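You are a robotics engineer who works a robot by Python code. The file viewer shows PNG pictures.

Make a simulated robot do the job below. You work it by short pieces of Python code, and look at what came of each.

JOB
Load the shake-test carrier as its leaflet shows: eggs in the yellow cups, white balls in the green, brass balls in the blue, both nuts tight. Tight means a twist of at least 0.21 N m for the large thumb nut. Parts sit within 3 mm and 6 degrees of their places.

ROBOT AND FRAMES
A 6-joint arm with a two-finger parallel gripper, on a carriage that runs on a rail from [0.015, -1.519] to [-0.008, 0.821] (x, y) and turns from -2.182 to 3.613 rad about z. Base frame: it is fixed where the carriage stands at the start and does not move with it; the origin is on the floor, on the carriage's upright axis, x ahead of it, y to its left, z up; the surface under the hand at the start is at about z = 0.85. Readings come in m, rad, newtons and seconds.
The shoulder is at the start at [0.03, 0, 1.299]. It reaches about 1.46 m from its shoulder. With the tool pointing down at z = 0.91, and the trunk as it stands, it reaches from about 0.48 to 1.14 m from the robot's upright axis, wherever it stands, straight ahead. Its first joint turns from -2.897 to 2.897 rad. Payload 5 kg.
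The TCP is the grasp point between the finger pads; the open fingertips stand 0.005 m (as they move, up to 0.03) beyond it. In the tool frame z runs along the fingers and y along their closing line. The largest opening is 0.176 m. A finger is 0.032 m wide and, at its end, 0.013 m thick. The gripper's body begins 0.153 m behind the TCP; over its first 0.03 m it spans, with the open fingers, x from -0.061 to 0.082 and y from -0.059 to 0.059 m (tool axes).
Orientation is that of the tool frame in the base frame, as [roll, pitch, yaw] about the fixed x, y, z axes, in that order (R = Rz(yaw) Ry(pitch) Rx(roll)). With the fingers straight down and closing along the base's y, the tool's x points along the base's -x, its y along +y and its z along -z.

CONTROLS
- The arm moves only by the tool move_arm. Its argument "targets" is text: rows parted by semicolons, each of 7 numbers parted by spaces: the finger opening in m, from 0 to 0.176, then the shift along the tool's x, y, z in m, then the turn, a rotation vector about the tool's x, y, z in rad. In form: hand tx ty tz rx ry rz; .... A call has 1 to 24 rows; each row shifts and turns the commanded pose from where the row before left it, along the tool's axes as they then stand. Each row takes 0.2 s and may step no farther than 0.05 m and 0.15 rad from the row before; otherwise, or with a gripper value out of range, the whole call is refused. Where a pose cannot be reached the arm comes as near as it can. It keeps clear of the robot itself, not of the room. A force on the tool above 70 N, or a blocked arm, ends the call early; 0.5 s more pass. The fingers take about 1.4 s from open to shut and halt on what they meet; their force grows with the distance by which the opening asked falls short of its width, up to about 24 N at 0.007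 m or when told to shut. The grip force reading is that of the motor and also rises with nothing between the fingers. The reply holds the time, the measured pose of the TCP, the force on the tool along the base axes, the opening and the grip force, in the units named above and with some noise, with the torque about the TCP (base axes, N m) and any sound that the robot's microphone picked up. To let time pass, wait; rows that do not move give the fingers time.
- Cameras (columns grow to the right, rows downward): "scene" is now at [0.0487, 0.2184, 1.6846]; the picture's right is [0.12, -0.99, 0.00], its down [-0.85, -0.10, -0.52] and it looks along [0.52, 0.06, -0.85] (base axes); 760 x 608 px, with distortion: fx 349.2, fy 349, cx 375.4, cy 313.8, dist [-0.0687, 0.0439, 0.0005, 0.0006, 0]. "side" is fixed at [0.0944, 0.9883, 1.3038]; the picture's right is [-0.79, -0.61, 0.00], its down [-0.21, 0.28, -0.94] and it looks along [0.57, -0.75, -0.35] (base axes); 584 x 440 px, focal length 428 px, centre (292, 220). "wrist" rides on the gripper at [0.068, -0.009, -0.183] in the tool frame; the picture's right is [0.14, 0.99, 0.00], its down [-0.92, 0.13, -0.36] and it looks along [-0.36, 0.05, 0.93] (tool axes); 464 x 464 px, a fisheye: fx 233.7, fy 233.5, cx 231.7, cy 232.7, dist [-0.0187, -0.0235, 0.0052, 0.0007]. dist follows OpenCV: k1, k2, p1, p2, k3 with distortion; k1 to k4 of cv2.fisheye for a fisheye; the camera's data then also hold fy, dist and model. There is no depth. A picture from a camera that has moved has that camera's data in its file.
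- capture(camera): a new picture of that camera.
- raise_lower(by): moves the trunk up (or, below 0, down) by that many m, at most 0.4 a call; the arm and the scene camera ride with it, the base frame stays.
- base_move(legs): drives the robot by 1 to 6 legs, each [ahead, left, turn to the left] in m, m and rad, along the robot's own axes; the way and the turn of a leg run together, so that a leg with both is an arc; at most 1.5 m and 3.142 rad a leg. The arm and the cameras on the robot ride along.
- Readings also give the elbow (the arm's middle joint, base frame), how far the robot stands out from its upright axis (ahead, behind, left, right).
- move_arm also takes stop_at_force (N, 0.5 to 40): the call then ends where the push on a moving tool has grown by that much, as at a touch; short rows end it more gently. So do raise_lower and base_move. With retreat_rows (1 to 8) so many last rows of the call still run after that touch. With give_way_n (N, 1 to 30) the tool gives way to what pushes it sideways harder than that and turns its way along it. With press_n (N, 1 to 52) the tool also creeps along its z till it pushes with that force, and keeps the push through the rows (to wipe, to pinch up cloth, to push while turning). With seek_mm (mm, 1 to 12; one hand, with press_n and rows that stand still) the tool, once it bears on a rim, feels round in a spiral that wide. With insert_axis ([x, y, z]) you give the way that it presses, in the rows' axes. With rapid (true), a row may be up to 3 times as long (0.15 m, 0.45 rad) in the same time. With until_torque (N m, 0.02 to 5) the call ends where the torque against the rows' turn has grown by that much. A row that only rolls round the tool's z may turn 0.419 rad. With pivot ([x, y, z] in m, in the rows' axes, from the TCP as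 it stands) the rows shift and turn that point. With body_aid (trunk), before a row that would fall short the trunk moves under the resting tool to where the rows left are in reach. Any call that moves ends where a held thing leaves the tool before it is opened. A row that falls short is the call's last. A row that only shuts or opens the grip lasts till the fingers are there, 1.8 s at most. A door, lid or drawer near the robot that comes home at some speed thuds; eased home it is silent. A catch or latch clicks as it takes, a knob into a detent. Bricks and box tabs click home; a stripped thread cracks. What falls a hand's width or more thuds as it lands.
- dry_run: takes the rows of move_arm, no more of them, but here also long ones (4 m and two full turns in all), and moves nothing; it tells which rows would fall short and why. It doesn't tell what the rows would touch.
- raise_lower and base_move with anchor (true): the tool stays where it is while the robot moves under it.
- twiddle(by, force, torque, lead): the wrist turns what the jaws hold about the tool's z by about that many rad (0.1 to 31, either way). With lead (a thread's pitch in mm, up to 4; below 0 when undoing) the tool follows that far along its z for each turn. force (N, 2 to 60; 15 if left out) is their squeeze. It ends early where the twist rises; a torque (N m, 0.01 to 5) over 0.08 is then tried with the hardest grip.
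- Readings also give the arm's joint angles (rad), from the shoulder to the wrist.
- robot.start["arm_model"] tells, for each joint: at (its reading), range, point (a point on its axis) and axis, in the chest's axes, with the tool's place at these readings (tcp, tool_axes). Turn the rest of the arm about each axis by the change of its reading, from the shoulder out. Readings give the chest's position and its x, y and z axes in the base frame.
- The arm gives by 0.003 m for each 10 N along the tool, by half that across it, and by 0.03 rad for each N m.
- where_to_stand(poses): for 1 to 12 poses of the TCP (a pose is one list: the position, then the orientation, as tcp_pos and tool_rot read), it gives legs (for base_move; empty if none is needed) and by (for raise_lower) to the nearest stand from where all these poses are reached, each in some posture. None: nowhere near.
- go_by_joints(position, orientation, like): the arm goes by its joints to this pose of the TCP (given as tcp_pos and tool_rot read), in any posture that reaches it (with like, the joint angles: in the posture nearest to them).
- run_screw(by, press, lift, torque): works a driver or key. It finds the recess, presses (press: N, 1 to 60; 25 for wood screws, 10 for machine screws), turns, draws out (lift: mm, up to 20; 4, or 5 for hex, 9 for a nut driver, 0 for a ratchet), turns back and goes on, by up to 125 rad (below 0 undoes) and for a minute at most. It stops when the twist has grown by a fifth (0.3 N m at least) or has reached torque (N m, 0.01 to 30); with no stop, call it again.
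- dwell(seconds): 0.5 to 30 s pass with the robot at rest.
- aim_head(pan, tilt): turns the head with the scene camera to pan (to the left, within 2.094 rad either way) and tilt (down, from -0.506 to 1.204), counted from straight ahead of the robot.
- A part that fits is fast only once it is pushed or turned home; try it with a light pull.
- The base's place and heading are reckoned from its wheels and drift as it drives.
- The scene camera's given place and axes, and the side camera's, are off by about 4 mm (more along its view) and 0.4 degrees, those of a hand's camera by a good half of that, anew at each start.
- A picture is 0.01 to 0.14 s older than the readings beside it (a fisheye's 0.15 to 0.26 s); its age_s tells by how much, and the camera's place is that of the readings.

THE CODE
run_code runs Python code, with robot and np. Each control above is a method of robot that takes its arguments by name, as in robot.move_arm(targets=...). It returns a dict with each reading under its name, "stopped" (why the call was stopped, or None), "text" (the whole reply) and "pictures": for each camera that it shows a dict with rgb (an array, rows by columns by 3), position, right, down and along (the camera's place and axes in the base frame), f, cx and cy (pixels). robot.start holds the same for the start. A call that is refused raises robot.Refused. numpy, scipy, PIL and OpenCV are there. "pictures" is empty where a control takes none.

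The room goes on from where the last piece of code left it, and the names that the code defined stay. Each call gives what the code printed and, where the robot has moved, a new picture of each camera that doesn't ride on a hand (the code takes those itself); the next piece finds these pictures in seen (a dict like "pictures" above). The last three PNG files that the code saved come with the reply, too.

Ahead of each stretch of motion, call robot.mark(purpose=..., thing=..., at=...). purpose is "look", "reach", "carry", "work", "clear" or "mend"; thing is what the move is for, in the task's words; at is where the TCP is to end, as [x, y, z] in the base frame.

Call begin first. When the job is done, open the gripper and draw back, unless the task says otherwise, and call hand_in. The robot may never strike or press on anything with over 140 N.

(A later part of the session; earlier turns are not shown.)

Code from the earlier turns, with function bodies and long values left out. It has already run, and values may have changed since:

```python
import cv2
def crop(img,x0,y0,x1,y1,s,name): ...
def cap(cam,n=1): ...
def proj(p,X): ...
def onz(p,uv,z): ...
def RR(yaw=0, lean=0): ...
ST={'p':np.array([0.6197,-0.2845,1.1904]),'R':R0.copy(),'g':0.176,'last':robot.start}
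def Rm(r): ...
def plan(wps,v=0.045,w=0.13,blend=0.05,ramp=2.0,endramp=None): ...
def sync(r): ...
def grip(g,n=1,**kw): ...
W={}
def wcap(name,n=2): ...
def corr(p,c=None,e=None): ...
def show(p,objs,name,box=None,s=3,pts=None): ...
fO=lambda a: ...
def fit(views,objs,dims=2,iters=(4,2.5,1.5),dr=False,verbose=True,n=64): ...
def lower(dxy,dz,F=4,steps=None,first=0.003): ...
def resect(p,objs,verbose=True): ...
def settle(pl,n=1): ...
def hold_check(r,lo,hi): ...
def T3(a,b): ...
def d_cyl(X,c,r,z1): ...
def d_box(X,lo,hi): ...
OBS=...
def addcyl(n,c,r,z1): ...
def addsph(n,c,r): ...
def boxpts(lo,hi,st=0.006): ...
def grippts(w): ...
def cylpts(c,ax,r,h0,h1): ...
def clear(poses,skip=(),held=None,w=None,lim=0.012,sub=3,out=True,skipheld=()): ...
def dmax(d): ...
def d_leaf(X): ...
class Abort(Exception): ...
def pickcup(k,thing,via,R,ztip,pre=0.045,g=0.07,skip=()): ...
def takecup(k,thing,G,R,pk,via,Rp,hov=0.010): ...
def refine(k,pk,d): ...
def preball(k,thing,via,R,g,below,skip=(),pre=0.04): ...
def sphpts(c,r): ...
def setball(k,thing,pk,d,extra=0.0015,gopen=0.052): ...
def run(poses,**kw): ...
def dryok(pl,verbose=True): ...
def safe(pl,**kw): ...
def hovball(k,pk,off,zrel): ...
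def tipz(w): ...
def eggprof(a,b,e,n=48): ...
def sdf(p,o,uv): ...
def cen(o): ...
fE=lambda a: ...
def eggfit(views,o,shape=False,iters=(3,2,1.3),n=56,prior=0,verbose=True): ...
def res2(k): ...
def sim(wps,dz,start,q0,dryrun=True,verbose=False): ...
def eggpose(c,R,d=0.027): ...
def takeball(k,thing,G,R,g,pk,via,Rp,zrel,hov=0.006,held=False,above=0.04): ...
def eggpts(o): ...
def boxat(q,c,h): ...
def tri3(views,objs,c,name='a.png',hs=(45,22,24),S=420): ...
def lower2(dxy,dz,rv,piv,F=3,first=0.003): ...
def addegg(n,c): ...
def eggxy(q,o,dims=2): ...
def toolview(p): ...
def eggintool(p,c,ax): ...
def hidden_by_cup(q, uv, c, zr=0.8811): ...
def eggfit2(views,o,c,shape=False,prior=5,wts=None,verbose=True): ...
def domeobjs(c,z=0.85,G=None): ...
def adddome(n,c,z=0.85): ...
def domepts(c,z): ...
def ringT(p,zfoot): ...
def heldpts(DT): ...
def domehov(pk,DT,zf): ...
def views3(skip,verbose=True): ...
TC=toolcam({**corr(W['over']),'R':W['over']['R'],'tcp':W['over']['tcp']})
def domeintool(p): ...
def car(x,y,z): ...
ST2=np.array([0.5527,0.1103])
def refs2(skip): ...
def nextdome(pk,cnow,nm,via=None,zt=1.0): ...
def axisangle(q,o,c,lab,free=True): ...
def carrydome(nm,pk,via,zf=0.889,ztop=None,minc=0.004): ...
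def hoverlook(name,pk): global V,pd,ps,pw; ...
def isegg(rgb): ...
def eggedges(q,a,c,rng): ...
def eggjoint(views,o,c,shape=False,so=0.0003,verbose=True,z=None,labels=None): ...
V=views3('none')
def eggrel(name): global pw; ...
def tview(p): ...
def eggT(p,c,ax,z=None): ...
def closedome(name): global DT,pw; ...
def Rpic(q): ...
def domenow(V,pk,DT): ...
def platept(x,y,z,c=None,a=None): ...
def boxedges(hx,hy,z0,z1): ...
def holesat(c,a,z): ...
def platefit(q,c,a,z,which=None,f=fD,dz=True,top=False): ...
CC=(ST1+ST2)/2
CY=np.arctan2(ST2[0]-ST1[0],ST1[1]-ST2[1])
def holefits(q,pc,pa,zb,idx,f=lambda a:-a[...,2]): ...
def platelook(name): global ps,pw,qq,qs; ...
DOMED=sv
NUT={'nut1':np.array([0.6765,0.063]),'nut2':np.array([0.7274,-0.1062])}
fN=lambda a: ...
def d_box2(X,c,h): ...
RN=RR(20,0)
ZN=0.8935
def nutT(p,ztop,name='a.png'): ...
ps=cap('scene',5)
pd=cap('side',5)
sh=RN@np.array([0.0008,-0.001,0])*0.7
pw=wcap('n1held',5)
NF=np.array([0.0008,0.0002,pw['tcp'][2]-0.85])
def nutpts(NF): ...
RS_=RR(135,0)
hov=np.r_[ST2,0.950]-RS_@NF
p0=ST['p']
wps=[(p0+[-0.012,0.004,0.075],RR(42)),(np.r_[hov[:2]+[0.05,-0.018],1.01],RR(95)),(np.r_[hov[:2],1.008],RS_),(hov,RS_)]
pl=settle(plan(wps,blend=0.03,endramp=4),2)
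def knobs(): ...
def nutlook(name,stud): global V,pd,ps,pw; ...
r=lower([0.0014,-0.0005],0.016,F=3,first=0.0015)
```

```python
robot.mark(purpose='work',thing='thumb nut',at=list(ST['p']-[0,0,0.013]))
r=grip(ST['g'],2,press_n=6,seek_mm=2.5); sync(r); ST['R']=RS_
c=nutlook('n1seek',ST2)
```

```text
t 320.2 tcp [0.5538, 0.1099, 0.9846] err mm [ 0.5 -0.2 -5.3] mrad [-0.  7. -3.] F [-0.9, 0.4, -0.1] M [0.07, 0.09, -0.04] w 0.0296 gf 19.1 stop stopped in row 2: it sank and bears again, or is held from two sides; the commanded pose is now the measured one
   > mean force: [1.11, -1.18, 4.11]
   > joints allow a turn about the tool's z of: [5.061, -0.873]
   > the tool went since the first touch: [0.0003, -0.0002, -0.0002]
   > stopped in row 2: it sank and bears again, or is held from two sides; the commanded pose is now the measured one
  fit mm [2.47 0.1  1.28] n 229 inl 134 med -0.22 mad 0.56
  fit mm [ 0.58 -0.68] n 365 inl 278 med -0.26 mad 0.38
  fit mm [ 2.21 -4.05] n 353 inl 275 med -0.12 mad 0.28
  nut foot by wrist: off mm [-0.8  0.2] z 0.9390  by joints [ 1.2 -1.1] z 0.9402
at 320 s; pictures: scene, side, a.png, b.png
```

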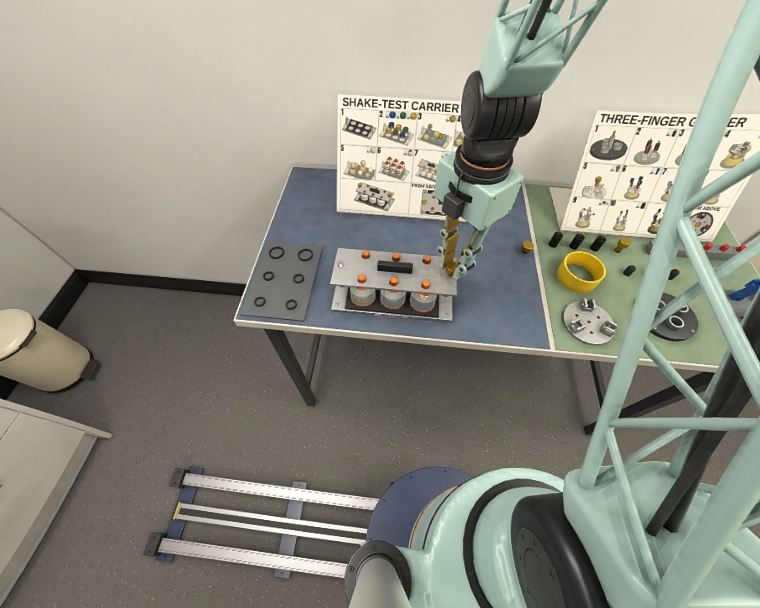

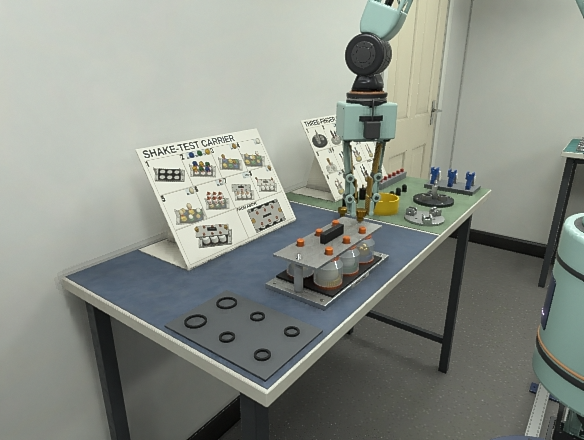

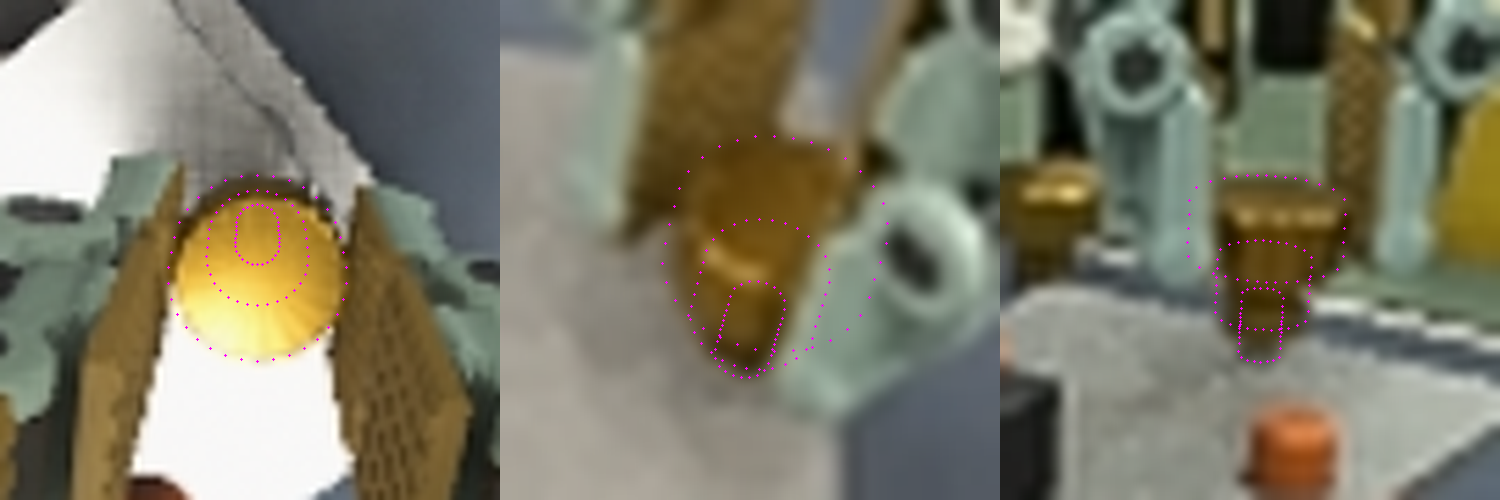

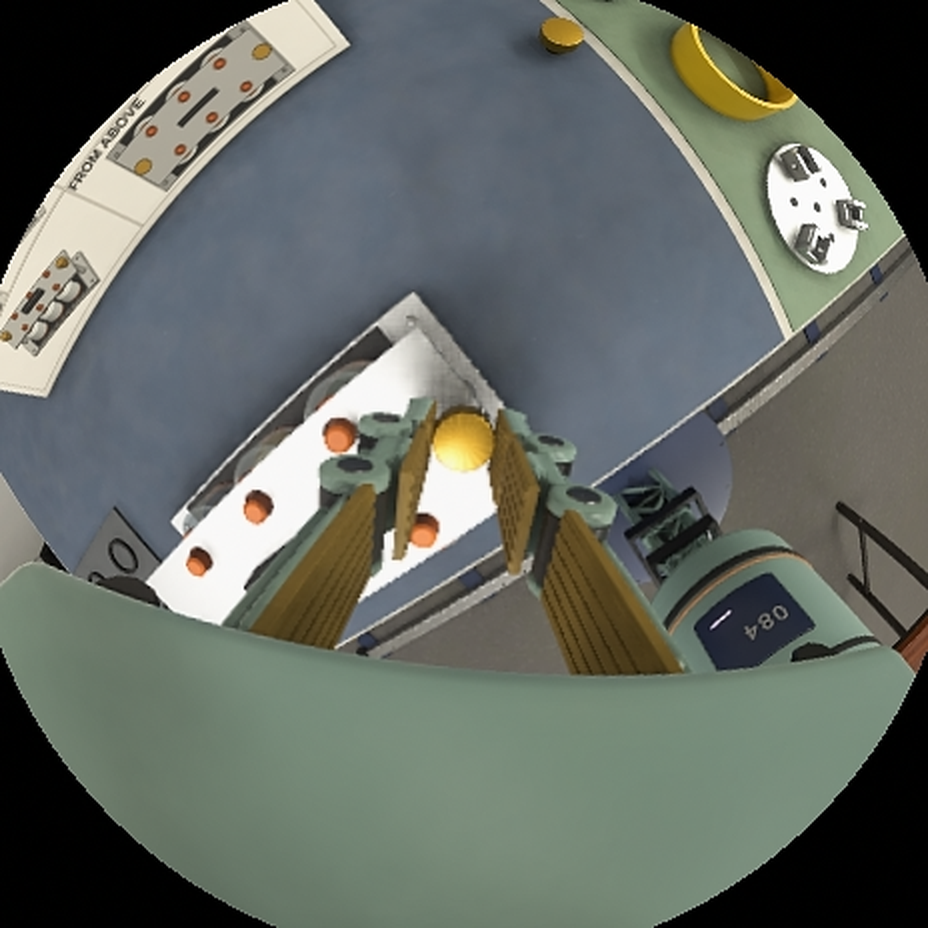

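```python
ST['R']=Rm(ST['last']); z0=ST['last']['tcp_pos'][2]
rows=';'.join('0.021 0 0 0 0 0 %.3f'%a for a in [0.15,0.3]+[0.4]*10+[0.25,0.1])
r=robot.move_arm(targets=rows,press_n=4,pivot=[0.0008,0.0002,0.03],until_torque=0.15); ST['last']=r; print(r['text']); sync(r)
print('dz mm',(r['tcp_pos'][2]-z0)*1e3)
pw=wcap('n1t1',4); NT=nutT(pw,pw['tcp'][2]-0.0209); pd=cap('side',4); crop(pd['rgb'],330,185,400,240,14,'b.png')
```

```text
time_s: 325.4
tcp_pos: [0.5548, 0.1086, 0.9831]
tool_rot: [-3.136, 0.004, 0.693]
force: [-2.1, 3.2, 3.0]
moment: [0.07, -0.04, 0.05]
gripper_width: 0.0296
gripper_force: 19.2
joint angles: [-0.202, 0.463, 0.0, 2.32, 0.007, 0.368, 2.646]
elbow: [0.3526, 0.0677, 1.7395]
joints allow a turn about the tool's z of: [0.349, -5.585]
trunk travel left (down, up): [-0.147, 0.203]
robot x, y, heading: [0.0007, 0.0012, -0.002]
stands out: [0.624, 0.247, 1.052, 1.75]
chest position: [-0.0001, -0.0003, 1.1792]
chest axes: [[1.0, -0.0001, 0.0], [0.0001, 1.0, 0.0], [0.0, 0.0, 1.0]]
head pan, tilt: [0.12, 1.019]
dz mm -1.5000000000000568
  nut top in tool mm [ 1.56  0.04 20.89] r 14.64 by silhouette [ 1.   -0.07 20.9 ]
at 325 s; pictures: scene, side, a.png, b.png
```

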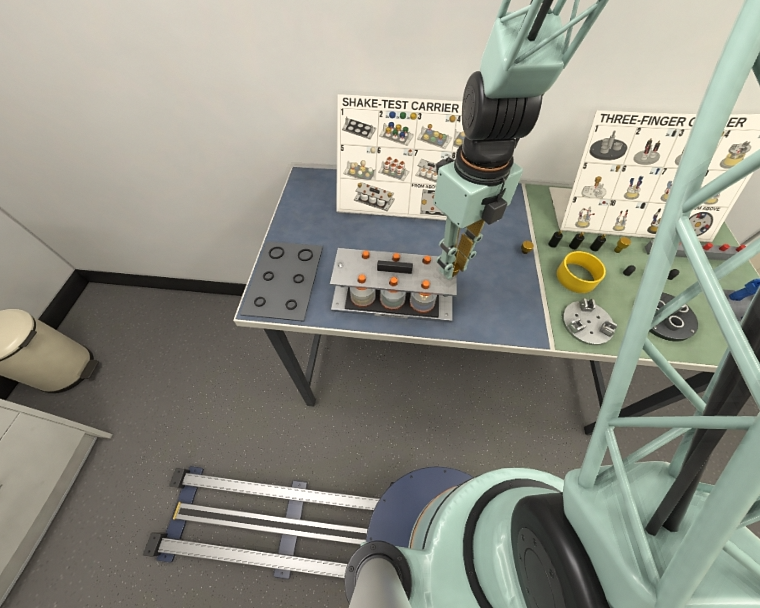

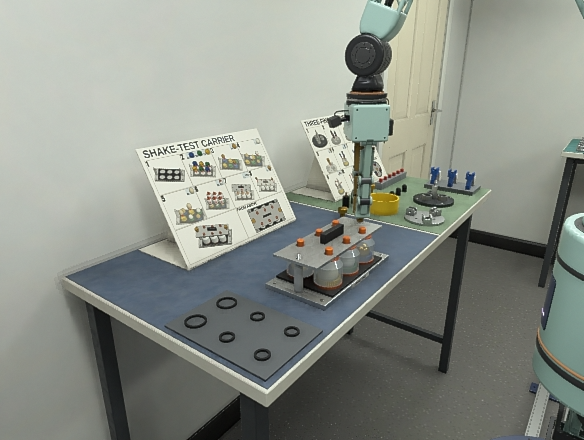

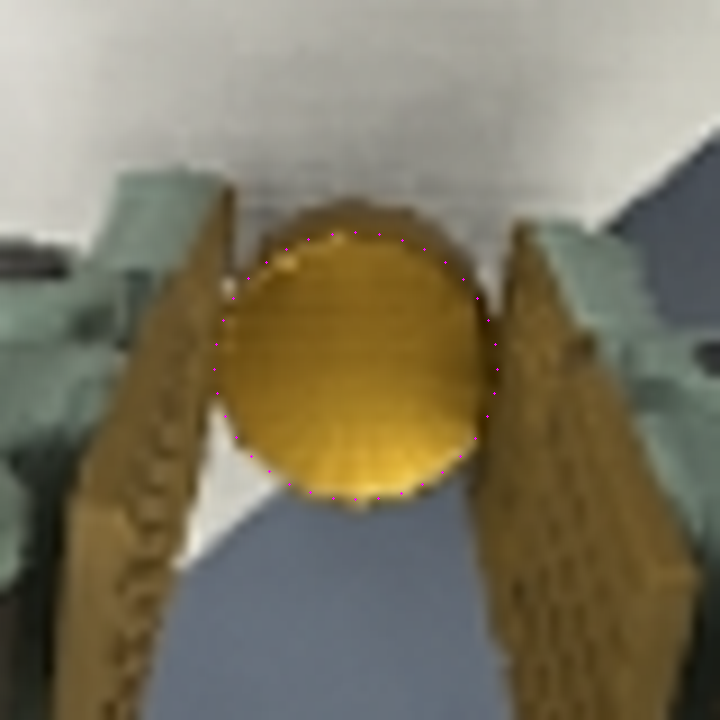

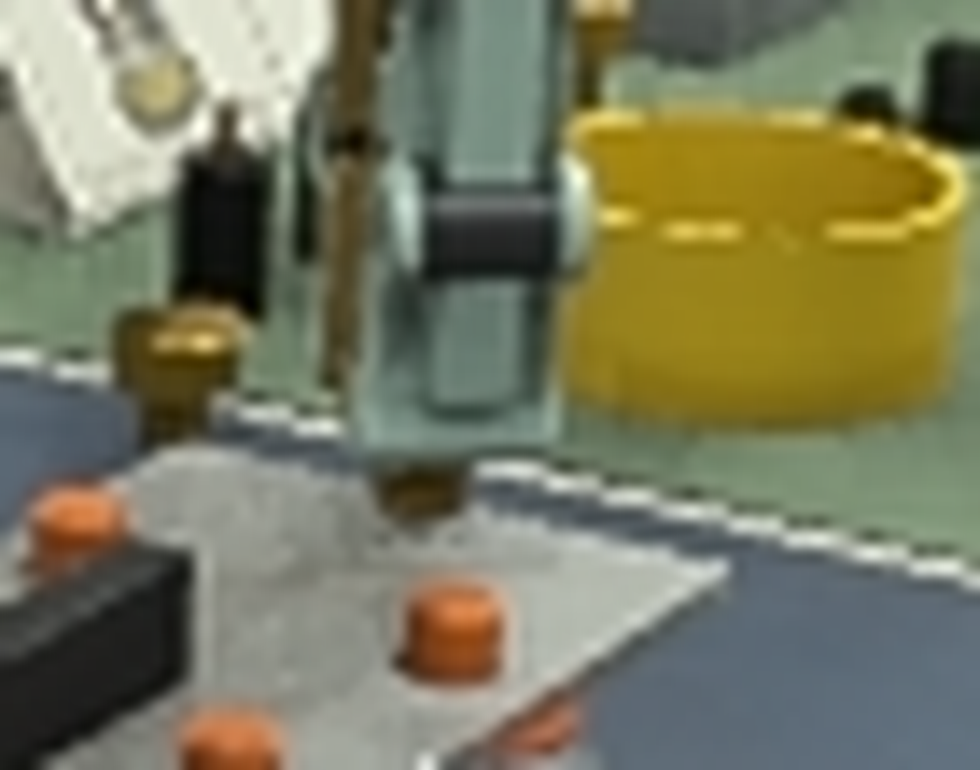

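```python
Rn=Rm(r); d=Rn.T@np.array([0.0006,0.0011,0])
rows=['0.038 0 0 0 0 0 0','0.038 %.5f %.5f 0 0 0 -0.14'%(d[0],d[1])]+['0.038 0 0 0 0 0 -%.2f'%a for a in [0.3]+[0.4]*6+[0.2]]+['0.038 0 0 0 0 0 0']*2
r=robot.move_arm(targets=';'.join(rows)); ST['last']=r; sync(r); ST['g']=0.038; print(r['text'])
pw=wcap('n1t2',4)
qw=resect(pw,knobs()); o=dict(t='cyl',c=ST2,z0=0.961,z1=0.961,r=0.0147,f=fN); x,L=fit(qw,o,dims=3,iters=(3,2,1.2)); print(L[0])
NT=nutT(pw,pw['tcp'][2]-0.0205); crop(pw['rgb'],0,0,464,464,2,'b.png')
```

```text
time_s: 328.9
tcp_pos: [0.5536, 0.1087, 0.9823]
tool_rot: [-3.14, -0.002, -2.545]
force: [0.9, 0.2, 0.2]
mean force: [-0.06, -0.31, -0.06]
moment: [0.0, 0.0, 0.01]
gripper_width: 0.0378
gripper_force: 0.1
joint angles: [-0.208, 0.463, 0.0, 2.323, -0.009, 0.358, -0.38]
elbow: [0.354, 0.0656, 1.7421]
joints allow a turn about the tool's z of: [3.316, -2.618]
trunk travel left (down, up): [-0.146, 0.204]
robot x, y, heading: [0.0007, 0.0012, -0.002]
stands out: [0.621, 0.247, 1.053, 1.75]
chest position: [-0.0001, -0.0003, 1.1792]
chest axes: [[1.0, 0.0, 0.0], [0.0, 1.0, 0.0], [0.0, 0.0, 1.0]]
head pan, tilt: [0.12, 1.018]
  fit mm [ 1.57 -2.19  1.31] n 223 inl 158 med -0.13 mad 0.39
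  fit mm [-0.11  0.08 -0.47] n 64 inl 57 med 0.02 mad 0.35
{'t': 'cyl', 'c': array([0.5526, 0.1104]), 'z0': np.float64(0.960533439410419), 'z1': np.float64(0.960533439410419), 'r': 0.0147, 'f': <function <lambda> at 0x7fa02e2b94e0>}
  nut top in tool mm [ 1.45 -0.26 20.5 ] r 14.67 by silhouette [ 0.06  0.07 20.5 ]
at 329 s; pictures: scene, side, a.png, b.png
```

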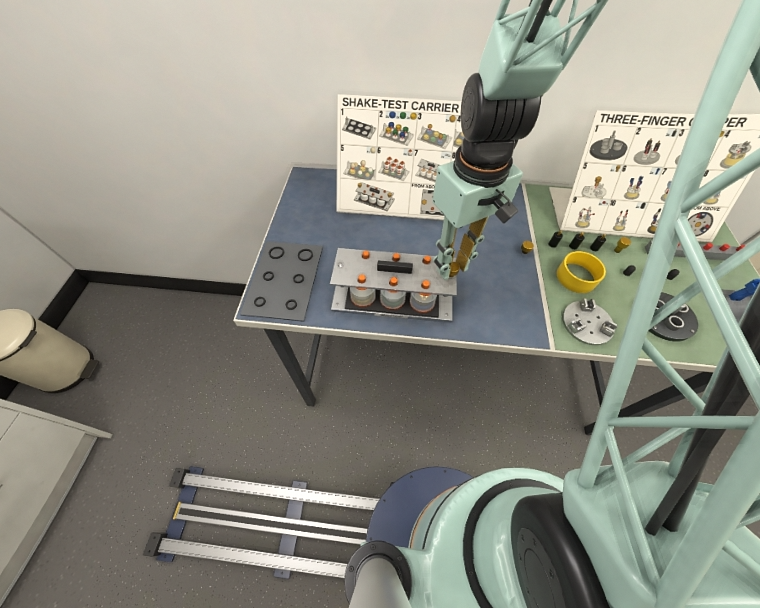

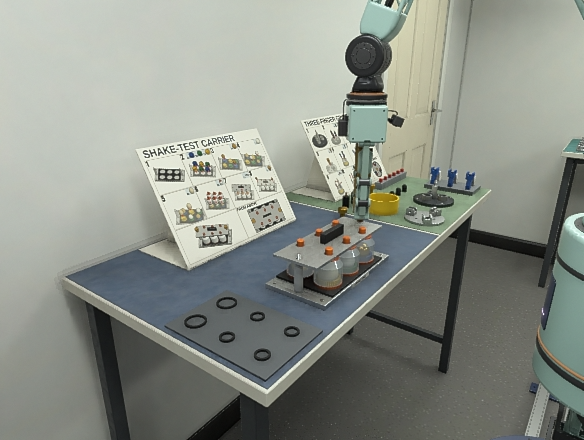

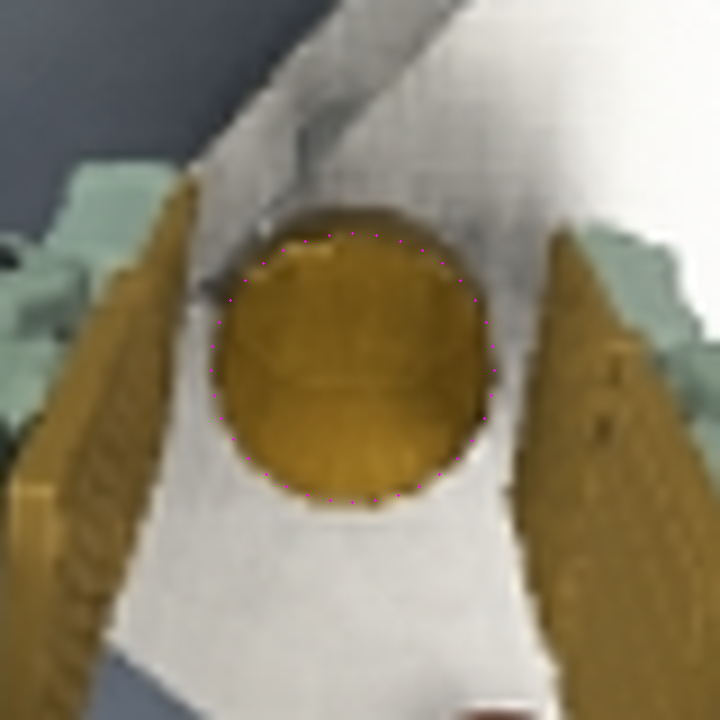

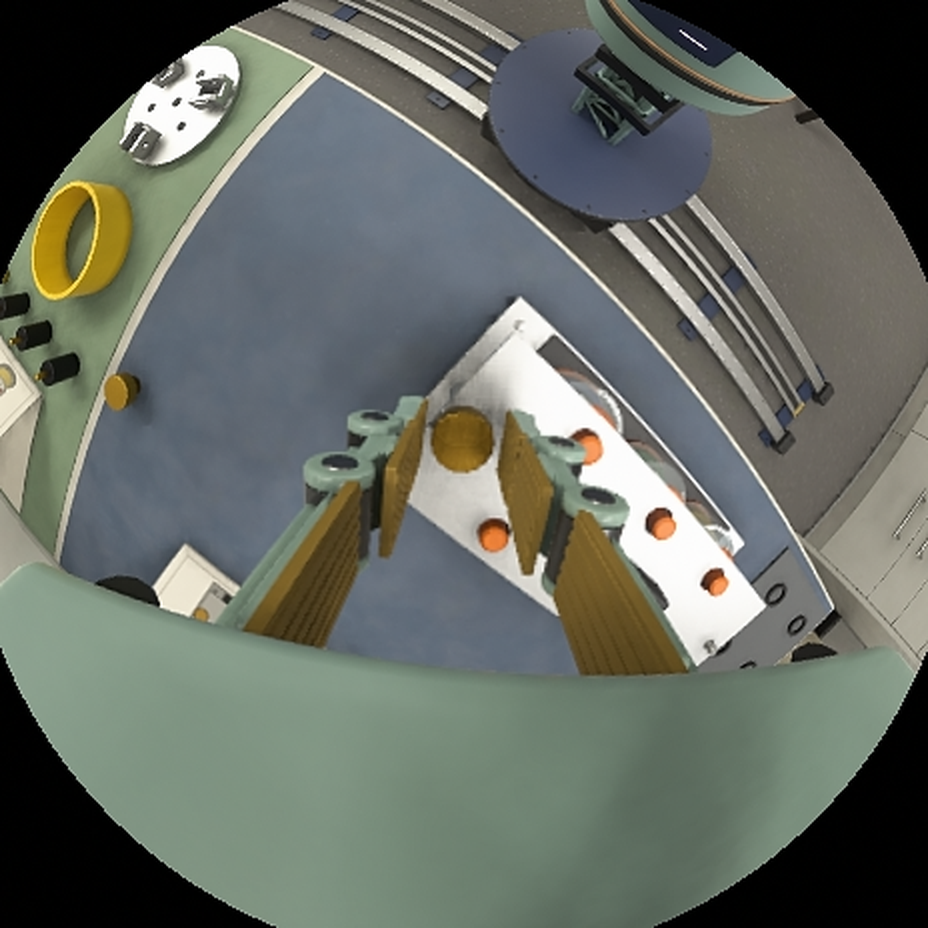

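```python
z0=ST['last']['tcp_pos'][2]
robot.mark(purpose='work',thing='thumb nut',at=[ST2[0],ST2[1],z0-0.0065])
r=robot.twiddle(by=31,force=15,torque=0.32,lead=1.25); ST['last']=r; sync(r); print(r['text']); print('dz mm',(r['tcp_pos'][2]-z0)*1e3)
pw=wcap('n1t3',4); pd=cap('side',4)
qw=resect(pw,knobs()); o=dict(t='cyl',c=ST2,z0=0.955,z1=0.955,r=0.0147,f=fN); x,L=fit(qw,o,dims=3,iters=(3,2,1.2)); print(L[0])
NT=nutT(pw,pw['tcp'][2]-0.0205); crop(pd['rgb'],330,185,400,240,14,'b.png')
```

```text
time_s: 410.3
tcp_pos: [0.5539, 0.108, 0.9775]
tool_rot: [-3.137, 0.0, 2.43]
force: [0.6, 0.0, -0.5]
mean force: [0.06, -0.06, 0.3]
moment: [0.0, 0.02, 0.02]
gripper_width: 0.0448
gripper_force: 0.0
joint angles: [-0.206, 0.469, 0.0, 2.325, -0.009, 0.349, 0.925]
elbow: [0.359, 0.0693, 1.7387]
trunk travel left (down, up): [-0.146, 0.204]
robot x, y, heading: [0.0007, 0.0012, -0.002]
stands out: [0.624, 0.247, 1.053, 1.75]
chest position: [-0.0001, -0.0003, 1.1792]
chest axes: [[1.0, 0.0, 0.0], [0.0, 1.0, 0.0], [0.0, 0.0, 1.0]]
head pan, tilt: [0.12, 1.018]
fingers rolled: 20.543
strokes: 10
stopped: the twist at the wrist rose to the torque asked for
dz mm -4.7999999999999154
  fit mm [ 0.63 -0.48 -0.34] n 336 inl 230 med -0.12 mad 0.42
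  fit mm [-0.34 -0.55  4.34] n 64 inl 63 med 0.01 mad 0.19
{'t': 'cyl', 'c': array([0.5524, 0.1098]), 'z0': np.float64(0.9593365716363008), 'z1': np.float64(0.9593365716363008), 'r': 0.0147, 'f': <function <lambda> at 0x7fa02e2b94e0>}
  nut top in tool mm [ 1.32 -0.03 20.5 ] r 14.83 by silhouette [-0.07  0.15 20.5 ]
at 410 s; pictures: scene, side, a.png, b.png
```

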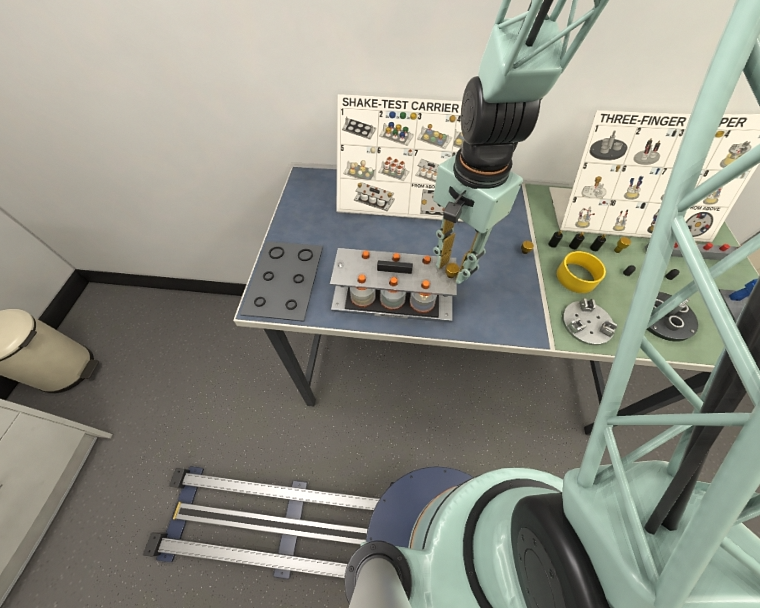

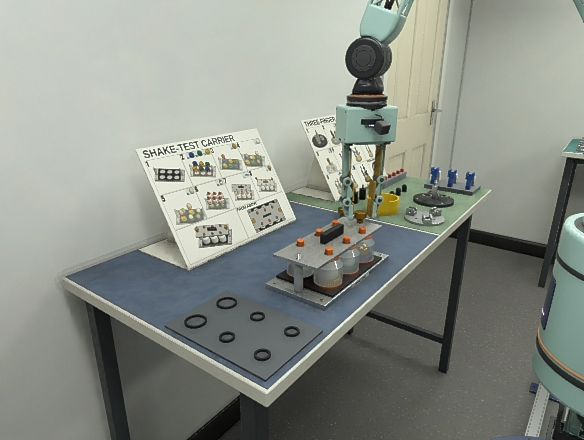

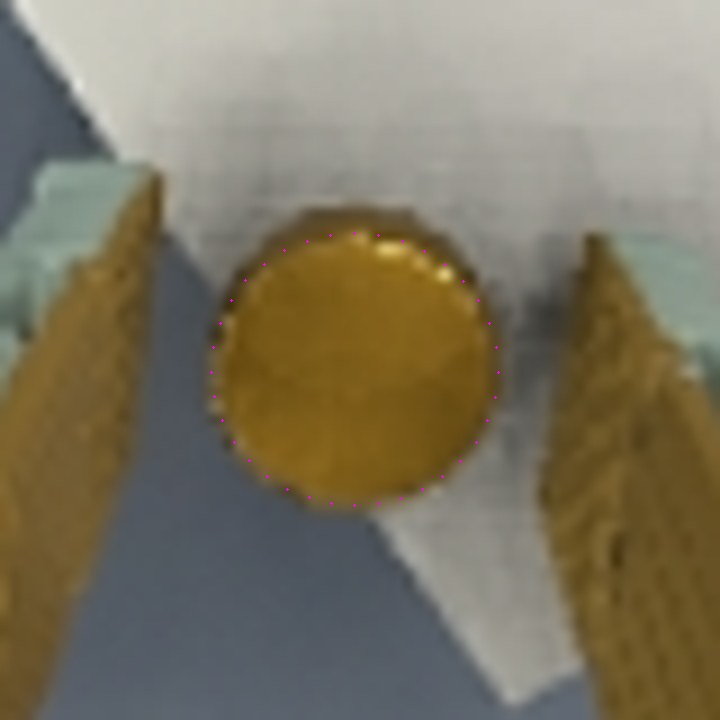

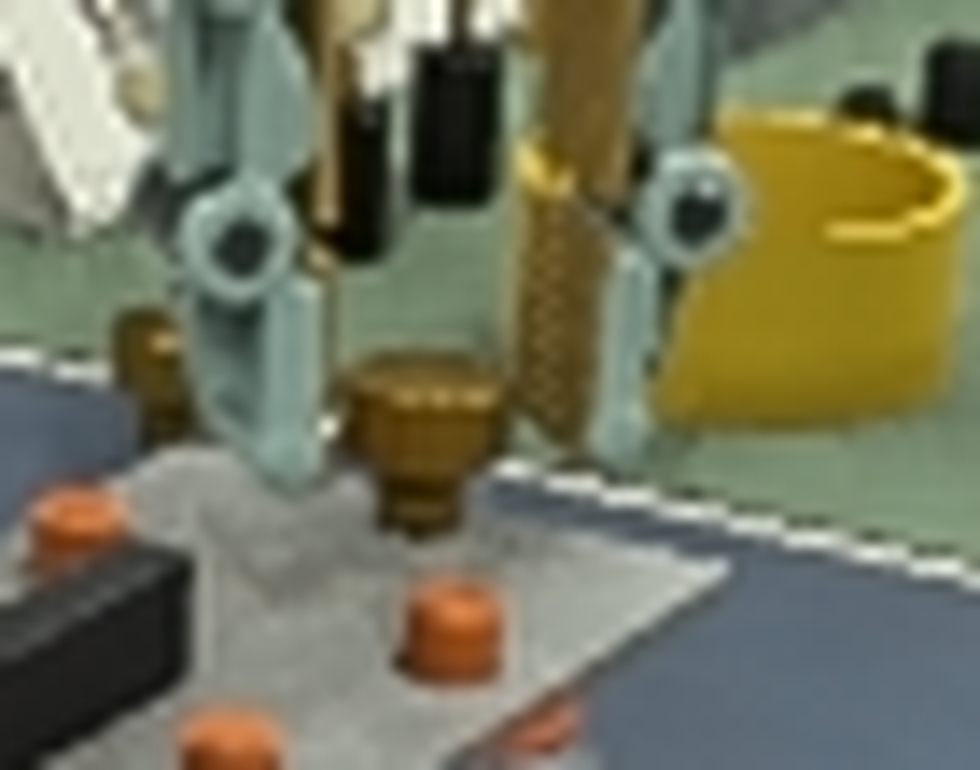

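```python
pd=cap('side',12); ps=cap('scene',12)
qs=corr(ps); qs['position']=qs['position']-np.array([0.0005,-0.0001,0]); qd=corr(pd); qd['position']=qd['position']-np.array([0.001,-0.0015,0])
def nutobjs(c,z): return [dict(t='cyl',c=np.array(c),z0=z+0.012,z1=z+0.0235,r=0.015,f=fN),dict(t='cyl',c=np.array(c),z0=z,z1=z+0.012,r=0.008,f=fN)]
def plateoutline(z,c=CC,a=CY): 
    return np.array([platept(x_,y_,z,c,a) for x_,y_ in [(s*0.0535,t*0.1425) for s in (-1,1) for t in np.linspace(-1,1,60)]+[(t*0.0535,s*0.1425) for s in (-1,1) for t in np.linspace(-1,1,24)]])
objs=nutobjs(ST2,0.9305)+nutobjs(NUT['nut2'],0.85)+[plateoutline(0.9305)]
show(qd,objs,'a.png',(330,195,400,240),18); show(qs,objs,'b.png',(420,235,540,305),11)
```

```text
at 410 s; pictures: a.png, b.png
```

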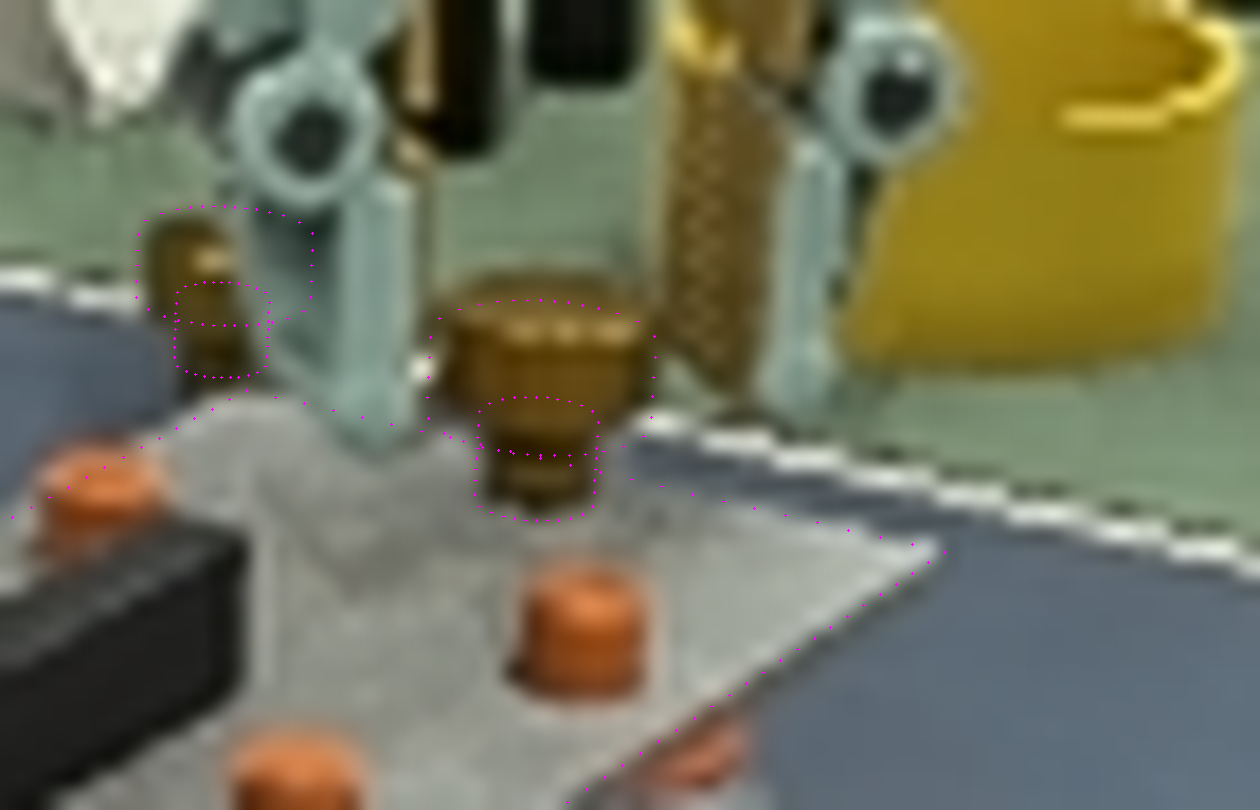

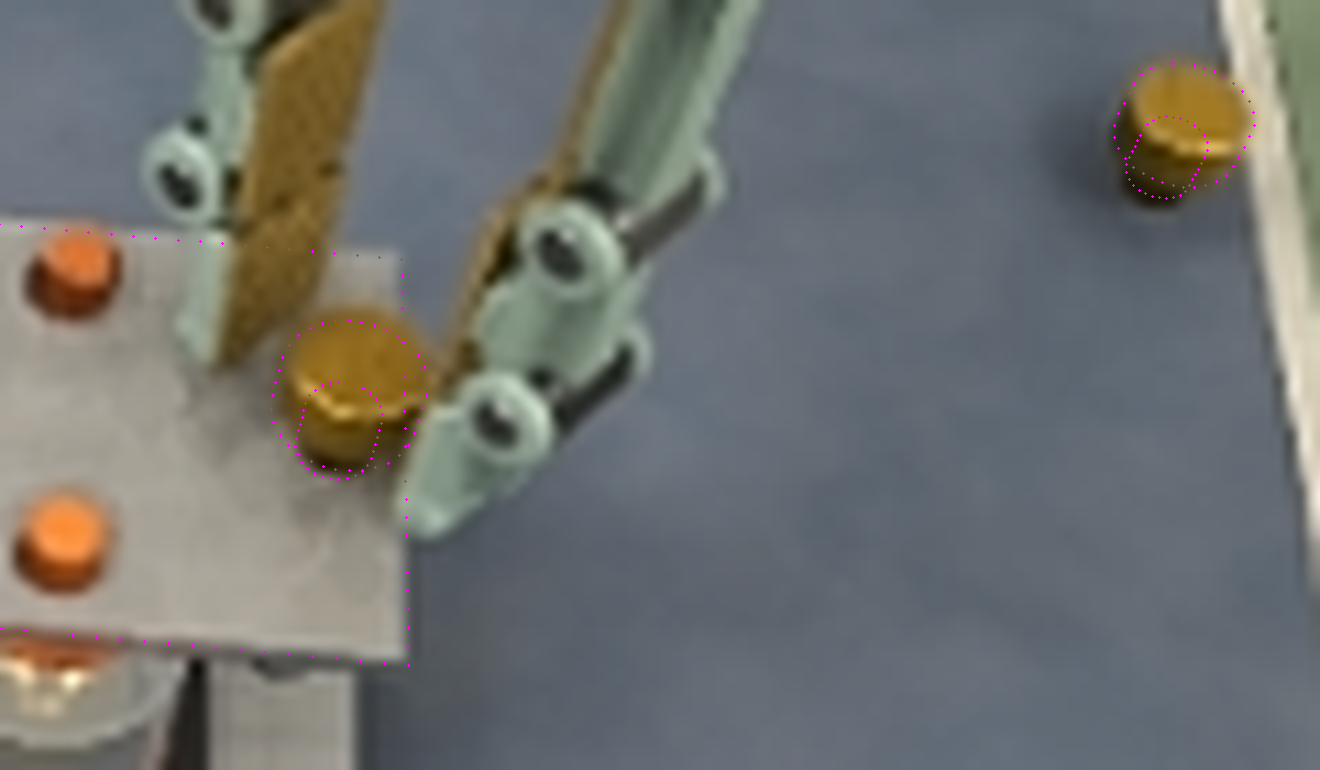

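```python
n2=NUT['nut2']
for yaw in (40,50,60,70,80,90,100,139):
    Rq=RR(yaw,0); q=dict(W['over']); q['position']=np.r_[n2,ZN]+Rq@TC['position']
    for k in ('right','down','along'): q[k]=Rq@TC[k]
    P=np.r_[ST2,0.935]; v=P-q['position']; print(yaw,proj(q,P)[0].round(0),proj(q,np.r_[ST2,0.958])[0].round(0),'zen %.0f dist %.2f'%(np.degrees(np.arccos(-v[2]/np.linalg.norm(v))),np.linalg.norm(v)))
print(ST['p'],ST['g'],np.degrees(np.arctan2(-ST['R'][0,1],ST['R'][1,1])))
```

```text
40 [455. 277.] [465. 286.] zen 64 dist 0.33
50 [437. 310.] [445. 320.] zen 65 dist 0.34
60 [414. 338.] [422. 349.] zen 66 dist 0.35
70 [389. 362.] [395. 373.] zen 66 dist 0.36
80 [360. 382.] [365. 393.] zen 67 dist 0.37
90 [330. 397.] [334. 409.] zen 67 dist 0.37
100 [299. 408.] [301. 420.] zen 67 dist 0.38
139 [171. 410.] [169. 422.] zen 68 dist 0.38
[0.5539 0.108  0.9775] 0.038 -40.77125578320995
at 410 s; pictures: none, as the robot has not moved
```

```python
addcyl('nutR',ST2,0.015,0.958); RN=RR(45,0); p0=ST['p']; ST['g']=0.044
print('peg',onz(qs,np.array([[555.,243.]]),0.86))
robot.mark(purpose='clear',thing='thumb nut',at=list(p0+[0,0,0.04]))
pl=plan([(np.r_[p0[:2],1.018],RR(-38),0.044),(np.r_[n2+[-0.035,0.045],0.99],RR(30),0.044),(np.r_[n2,0.955],RN),(np.r_[n2,0.894],RN)],blend=0.03,endramp=4)
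pl=settle(pl,2); safe(pl,minc=0.002)
robot.mark(purpose='reach',thing='thumb nut',at=list(pl[-1][0]))
r=run(pl); pw=wcap('n2pre',8); NT=nutT(pw,0.8735); crop(pw['rgb'],0,0,464,464,2,'b.png'); crop(pw['rgb'],404,250,464,330,12,'c.png')
```

```text
peg [ 0.7575 -0.1907  0.86  ]
rows 18 max joint step 0.16 min [-0.2   0.42  0.    1.97 -0.    0.39 -0.94] max [ 0.15  0.73  0.    2.32 -0.    0.54  0.9 ]
clear mm: {'nutR': (np.float64(5.9), 0), 'nut2': (np.float64(7.7), 14), 'table': (np.float64(11.2), 15)}
t 414.0 tcp [0.7288, -0.1059, 0.8931] err mm [-0.2  2.3 -0.9] mrad [-3. -0.  0.] F [-0.6, -0.2, -0.5] M [-0.04, 0.0, -0.01] w 0.0448 gf 0.1 stop None
   > mean force: [-0.08, -0.19, -0.69]
   > joints allow a turn about the tool's z of: [3.84, -2.094]
  nut top in tool mm [ 3.35 -3.67 19.62] r 14.68 by silhouette [ 1.98 -3.57 19.61]
at 414 s; pictures: scene, side, a.png, b.png, c.png
```

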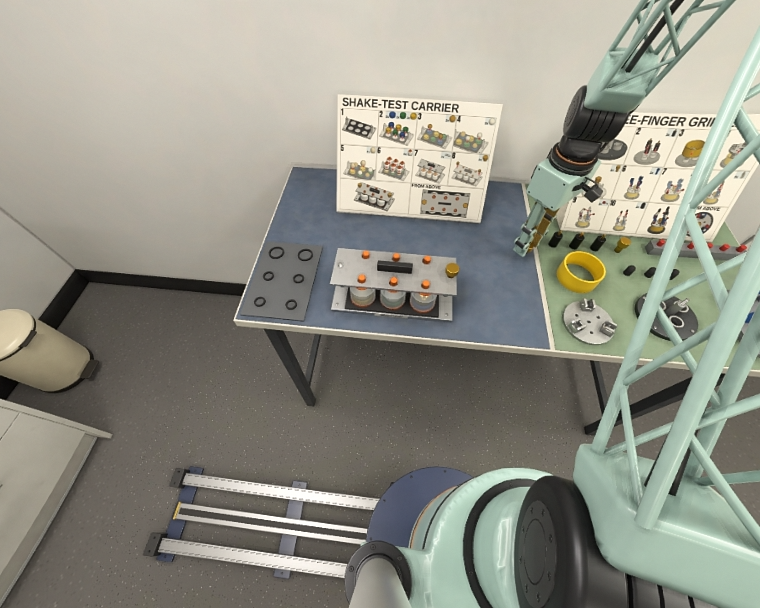

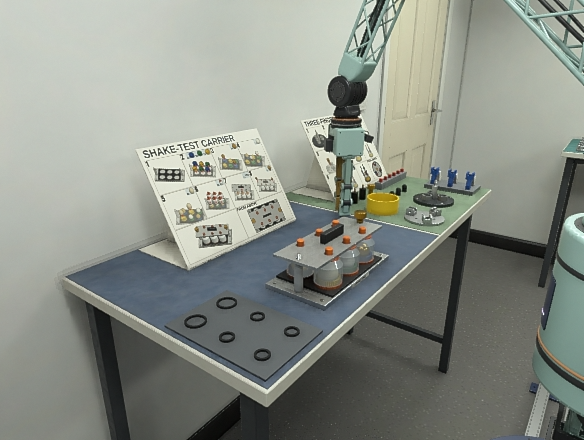

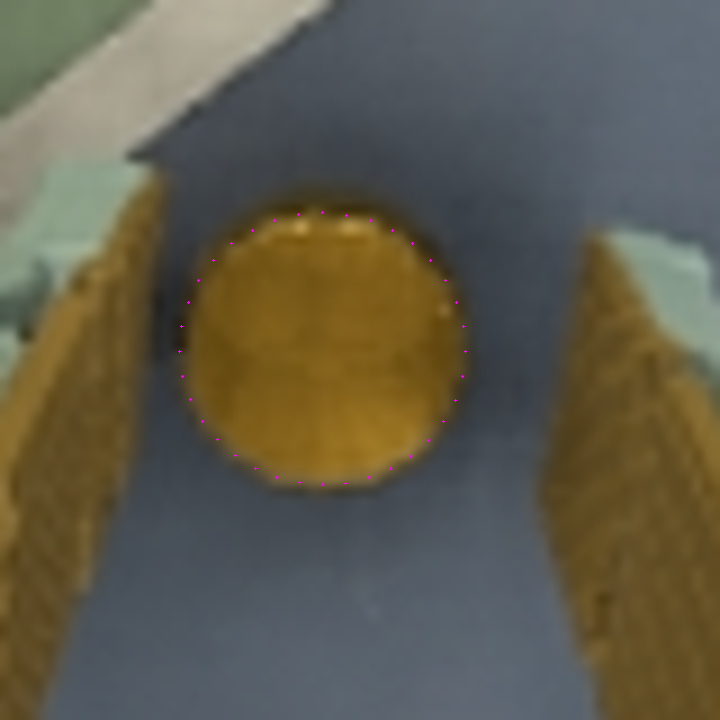

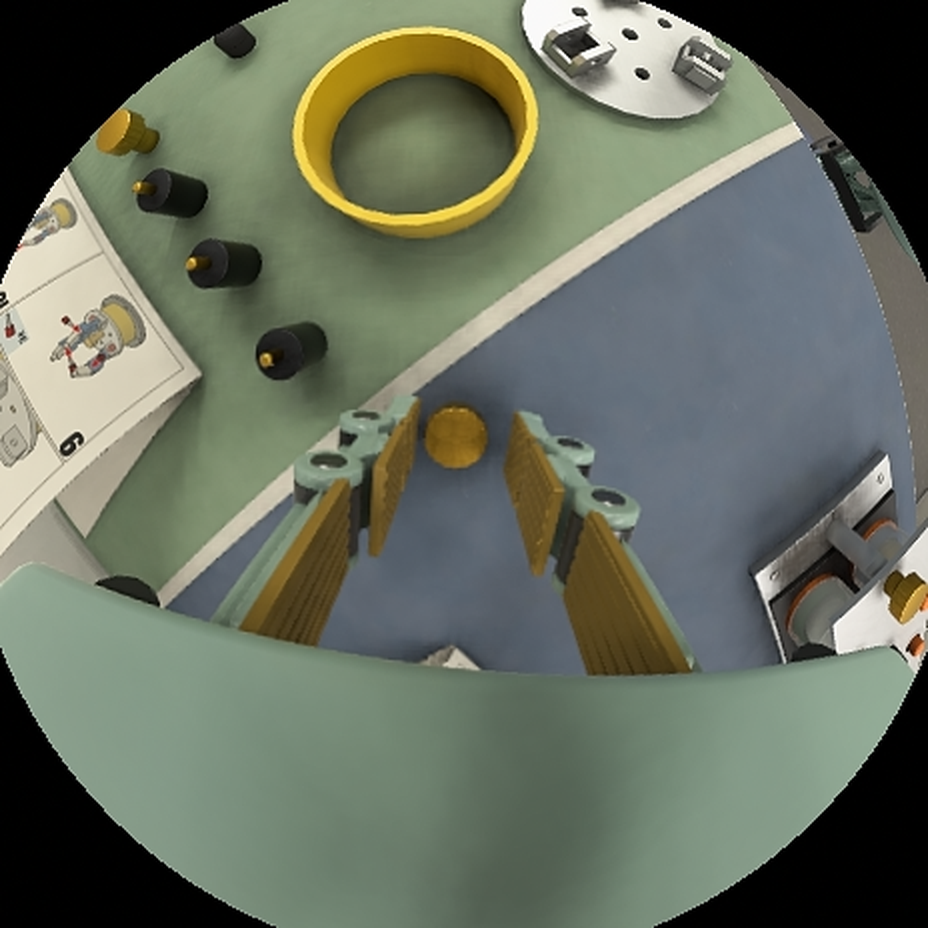

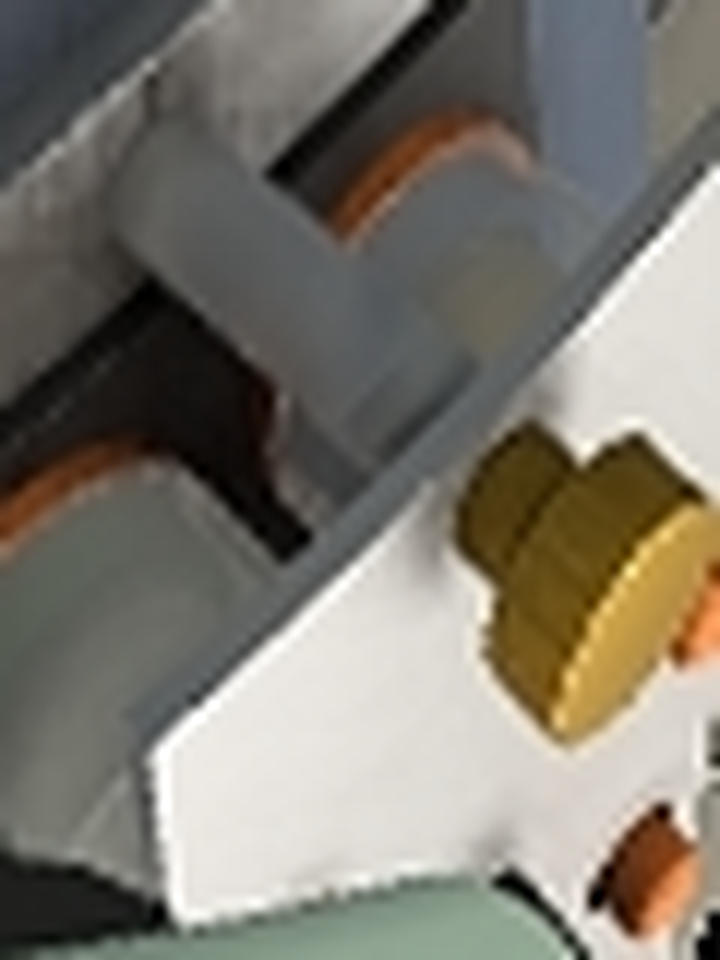

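```python
q=corr(pw)
# align the picture on the plate's end edge and the knob, then find the height of the nut's foot
im=q['rgb'].astype(np.float32).mean(2)
def edgeres(q,P,N3):
    uv=proj(q,P); n=proj(q,P+N3*0.001)-uv; t=np.gradient(uv,axis=0); nn=np.c_[-t[:,1],t[:,0]]; nn/=np.linalg.norm(nn,axis=1,keepdims=True); nn*=np.sign((nn*n).sum(1))[:,None]
    ts=np.arange(-3,3.01,0.1); Q=uv[:,None]+nn[:,None]*ts[None,:,None]; v=cv2.remap(im,Q[...,0].astype(np.float32),Q[...,1].astype(np.float32),cv2.INTER_CUBIC); g=v[:,:-6]-v[:,6:]
    return ts[3:-3][g.argmax(1)],nn
E=np.array([platept(x_,-0.1425,0.9305,CC,CY) for x_ in np.linspace(-0.02,0.048,16)])
res_,nn=edgeres(q,E,np.array([0,-1,0])); print('end edge px',res_.round(1))
for z in (0.9305,0.9325,0.9345):
    a=np.radians(np.linspace(-95,5,11)); F=np.c_[ST2[0]+0.008*np.cos(a),ST2[1]+0.008*np.sin(a),np.full(11,z)]
    im_=im; im=-q['rgb'][...,2].astype(np.float32); r2,_=edgeres(q,F,np.array([0,0,-1.])); im=im_; print(z,'foot px',r2.round(1))
show(q,[dict(t='cyl',c=ST2,z0=0.9305,z1=0.9425,r=0.008),dict(t='cyl',c=ST2,z0=0.9435,z1=0.9565,r=0.015),plateoutline(0.9305)],'a.png',(414,268,464,322),18)
```

```text
end edge px [-1.  -1.2 -1.2 -1.1 -1.   2.2  2.1  2.2 -1.1 -1.3 -1.3 -1.2 -1.3 -1.1 -1.2 -1.3]
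0.9305 foot px [-0.6 -0.5 -0.3 -0.3 -0.2 -0.3 -0.3 -0.1 -0.2 -0.2 -0.1]
0.9325 foot px [0.6 0.7 0.8 1.1 0.8 0.9 1.  0.9 0.7 0.7 0.5]
0.9345 foot px [1.8 1.9 2.1 2.3 2.  2.  2.  1.8 1.8 1.2 1. ]
at 414 s; pictures: a.png
```

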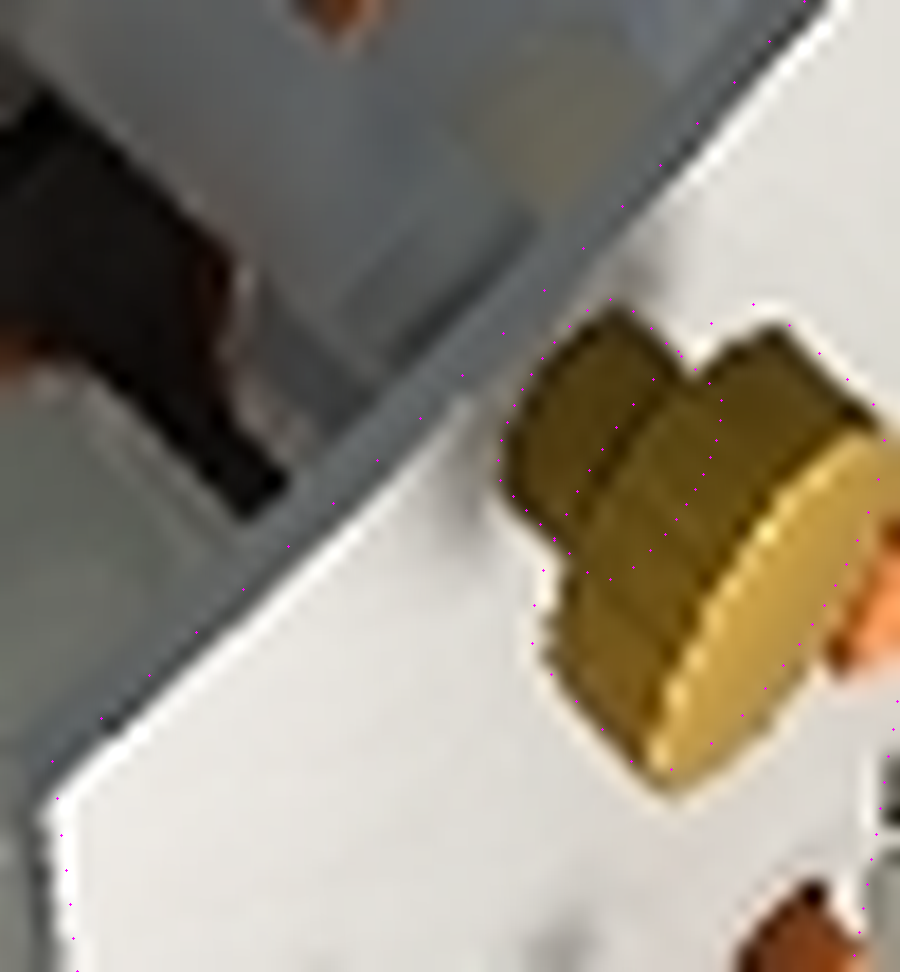

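```python
sh=RN@np.array([0.0024,-0.0037,0])*0.8+[0,0,0.0008]
run([(ST['p']+sh*0.6,RN,0.044),(ST['p']+sh,RN,0.021)]); r=grip(0.021,2); hold_check(r,0.025,0.032)
pw=wcap('n2held',5); NT=nutT(pw,0.8735)
```

```text
t 414.9 tcp [0.7311, -0.1088, 0.8959] err mm [1.4 2.9 1.1] mrad [-3. -0.  0.] F [-0.4, 0.9, 1.0] M [0.1, 0.07, 0.0] w 0.0295 gf 19.1 stop None
   > joints allow a turn about the tool's z of: [3.84, -2.094]
t 415.6 tcp [0.7311, -0.1089, 0.8958] err mm [1.4 2.8 1. ] mrad [-2. -2.  0.] F [0.0, -0.8, -0.9] M [0.05, 0.01, -0.01] w 0.0295 gf 23.7 stop None
   > mean force: [-0.12, 0.41, 0.28]
   > joints allow a turn about the tool's z of: [3.84, -2.094]
held True
  nut top in tool mm [ 0.56  0.2  22.3 ] r 14.78 by silhouette [-0.4  -0.02 22.3 ]
at 416 s; pictures: scene, side, a.png
```

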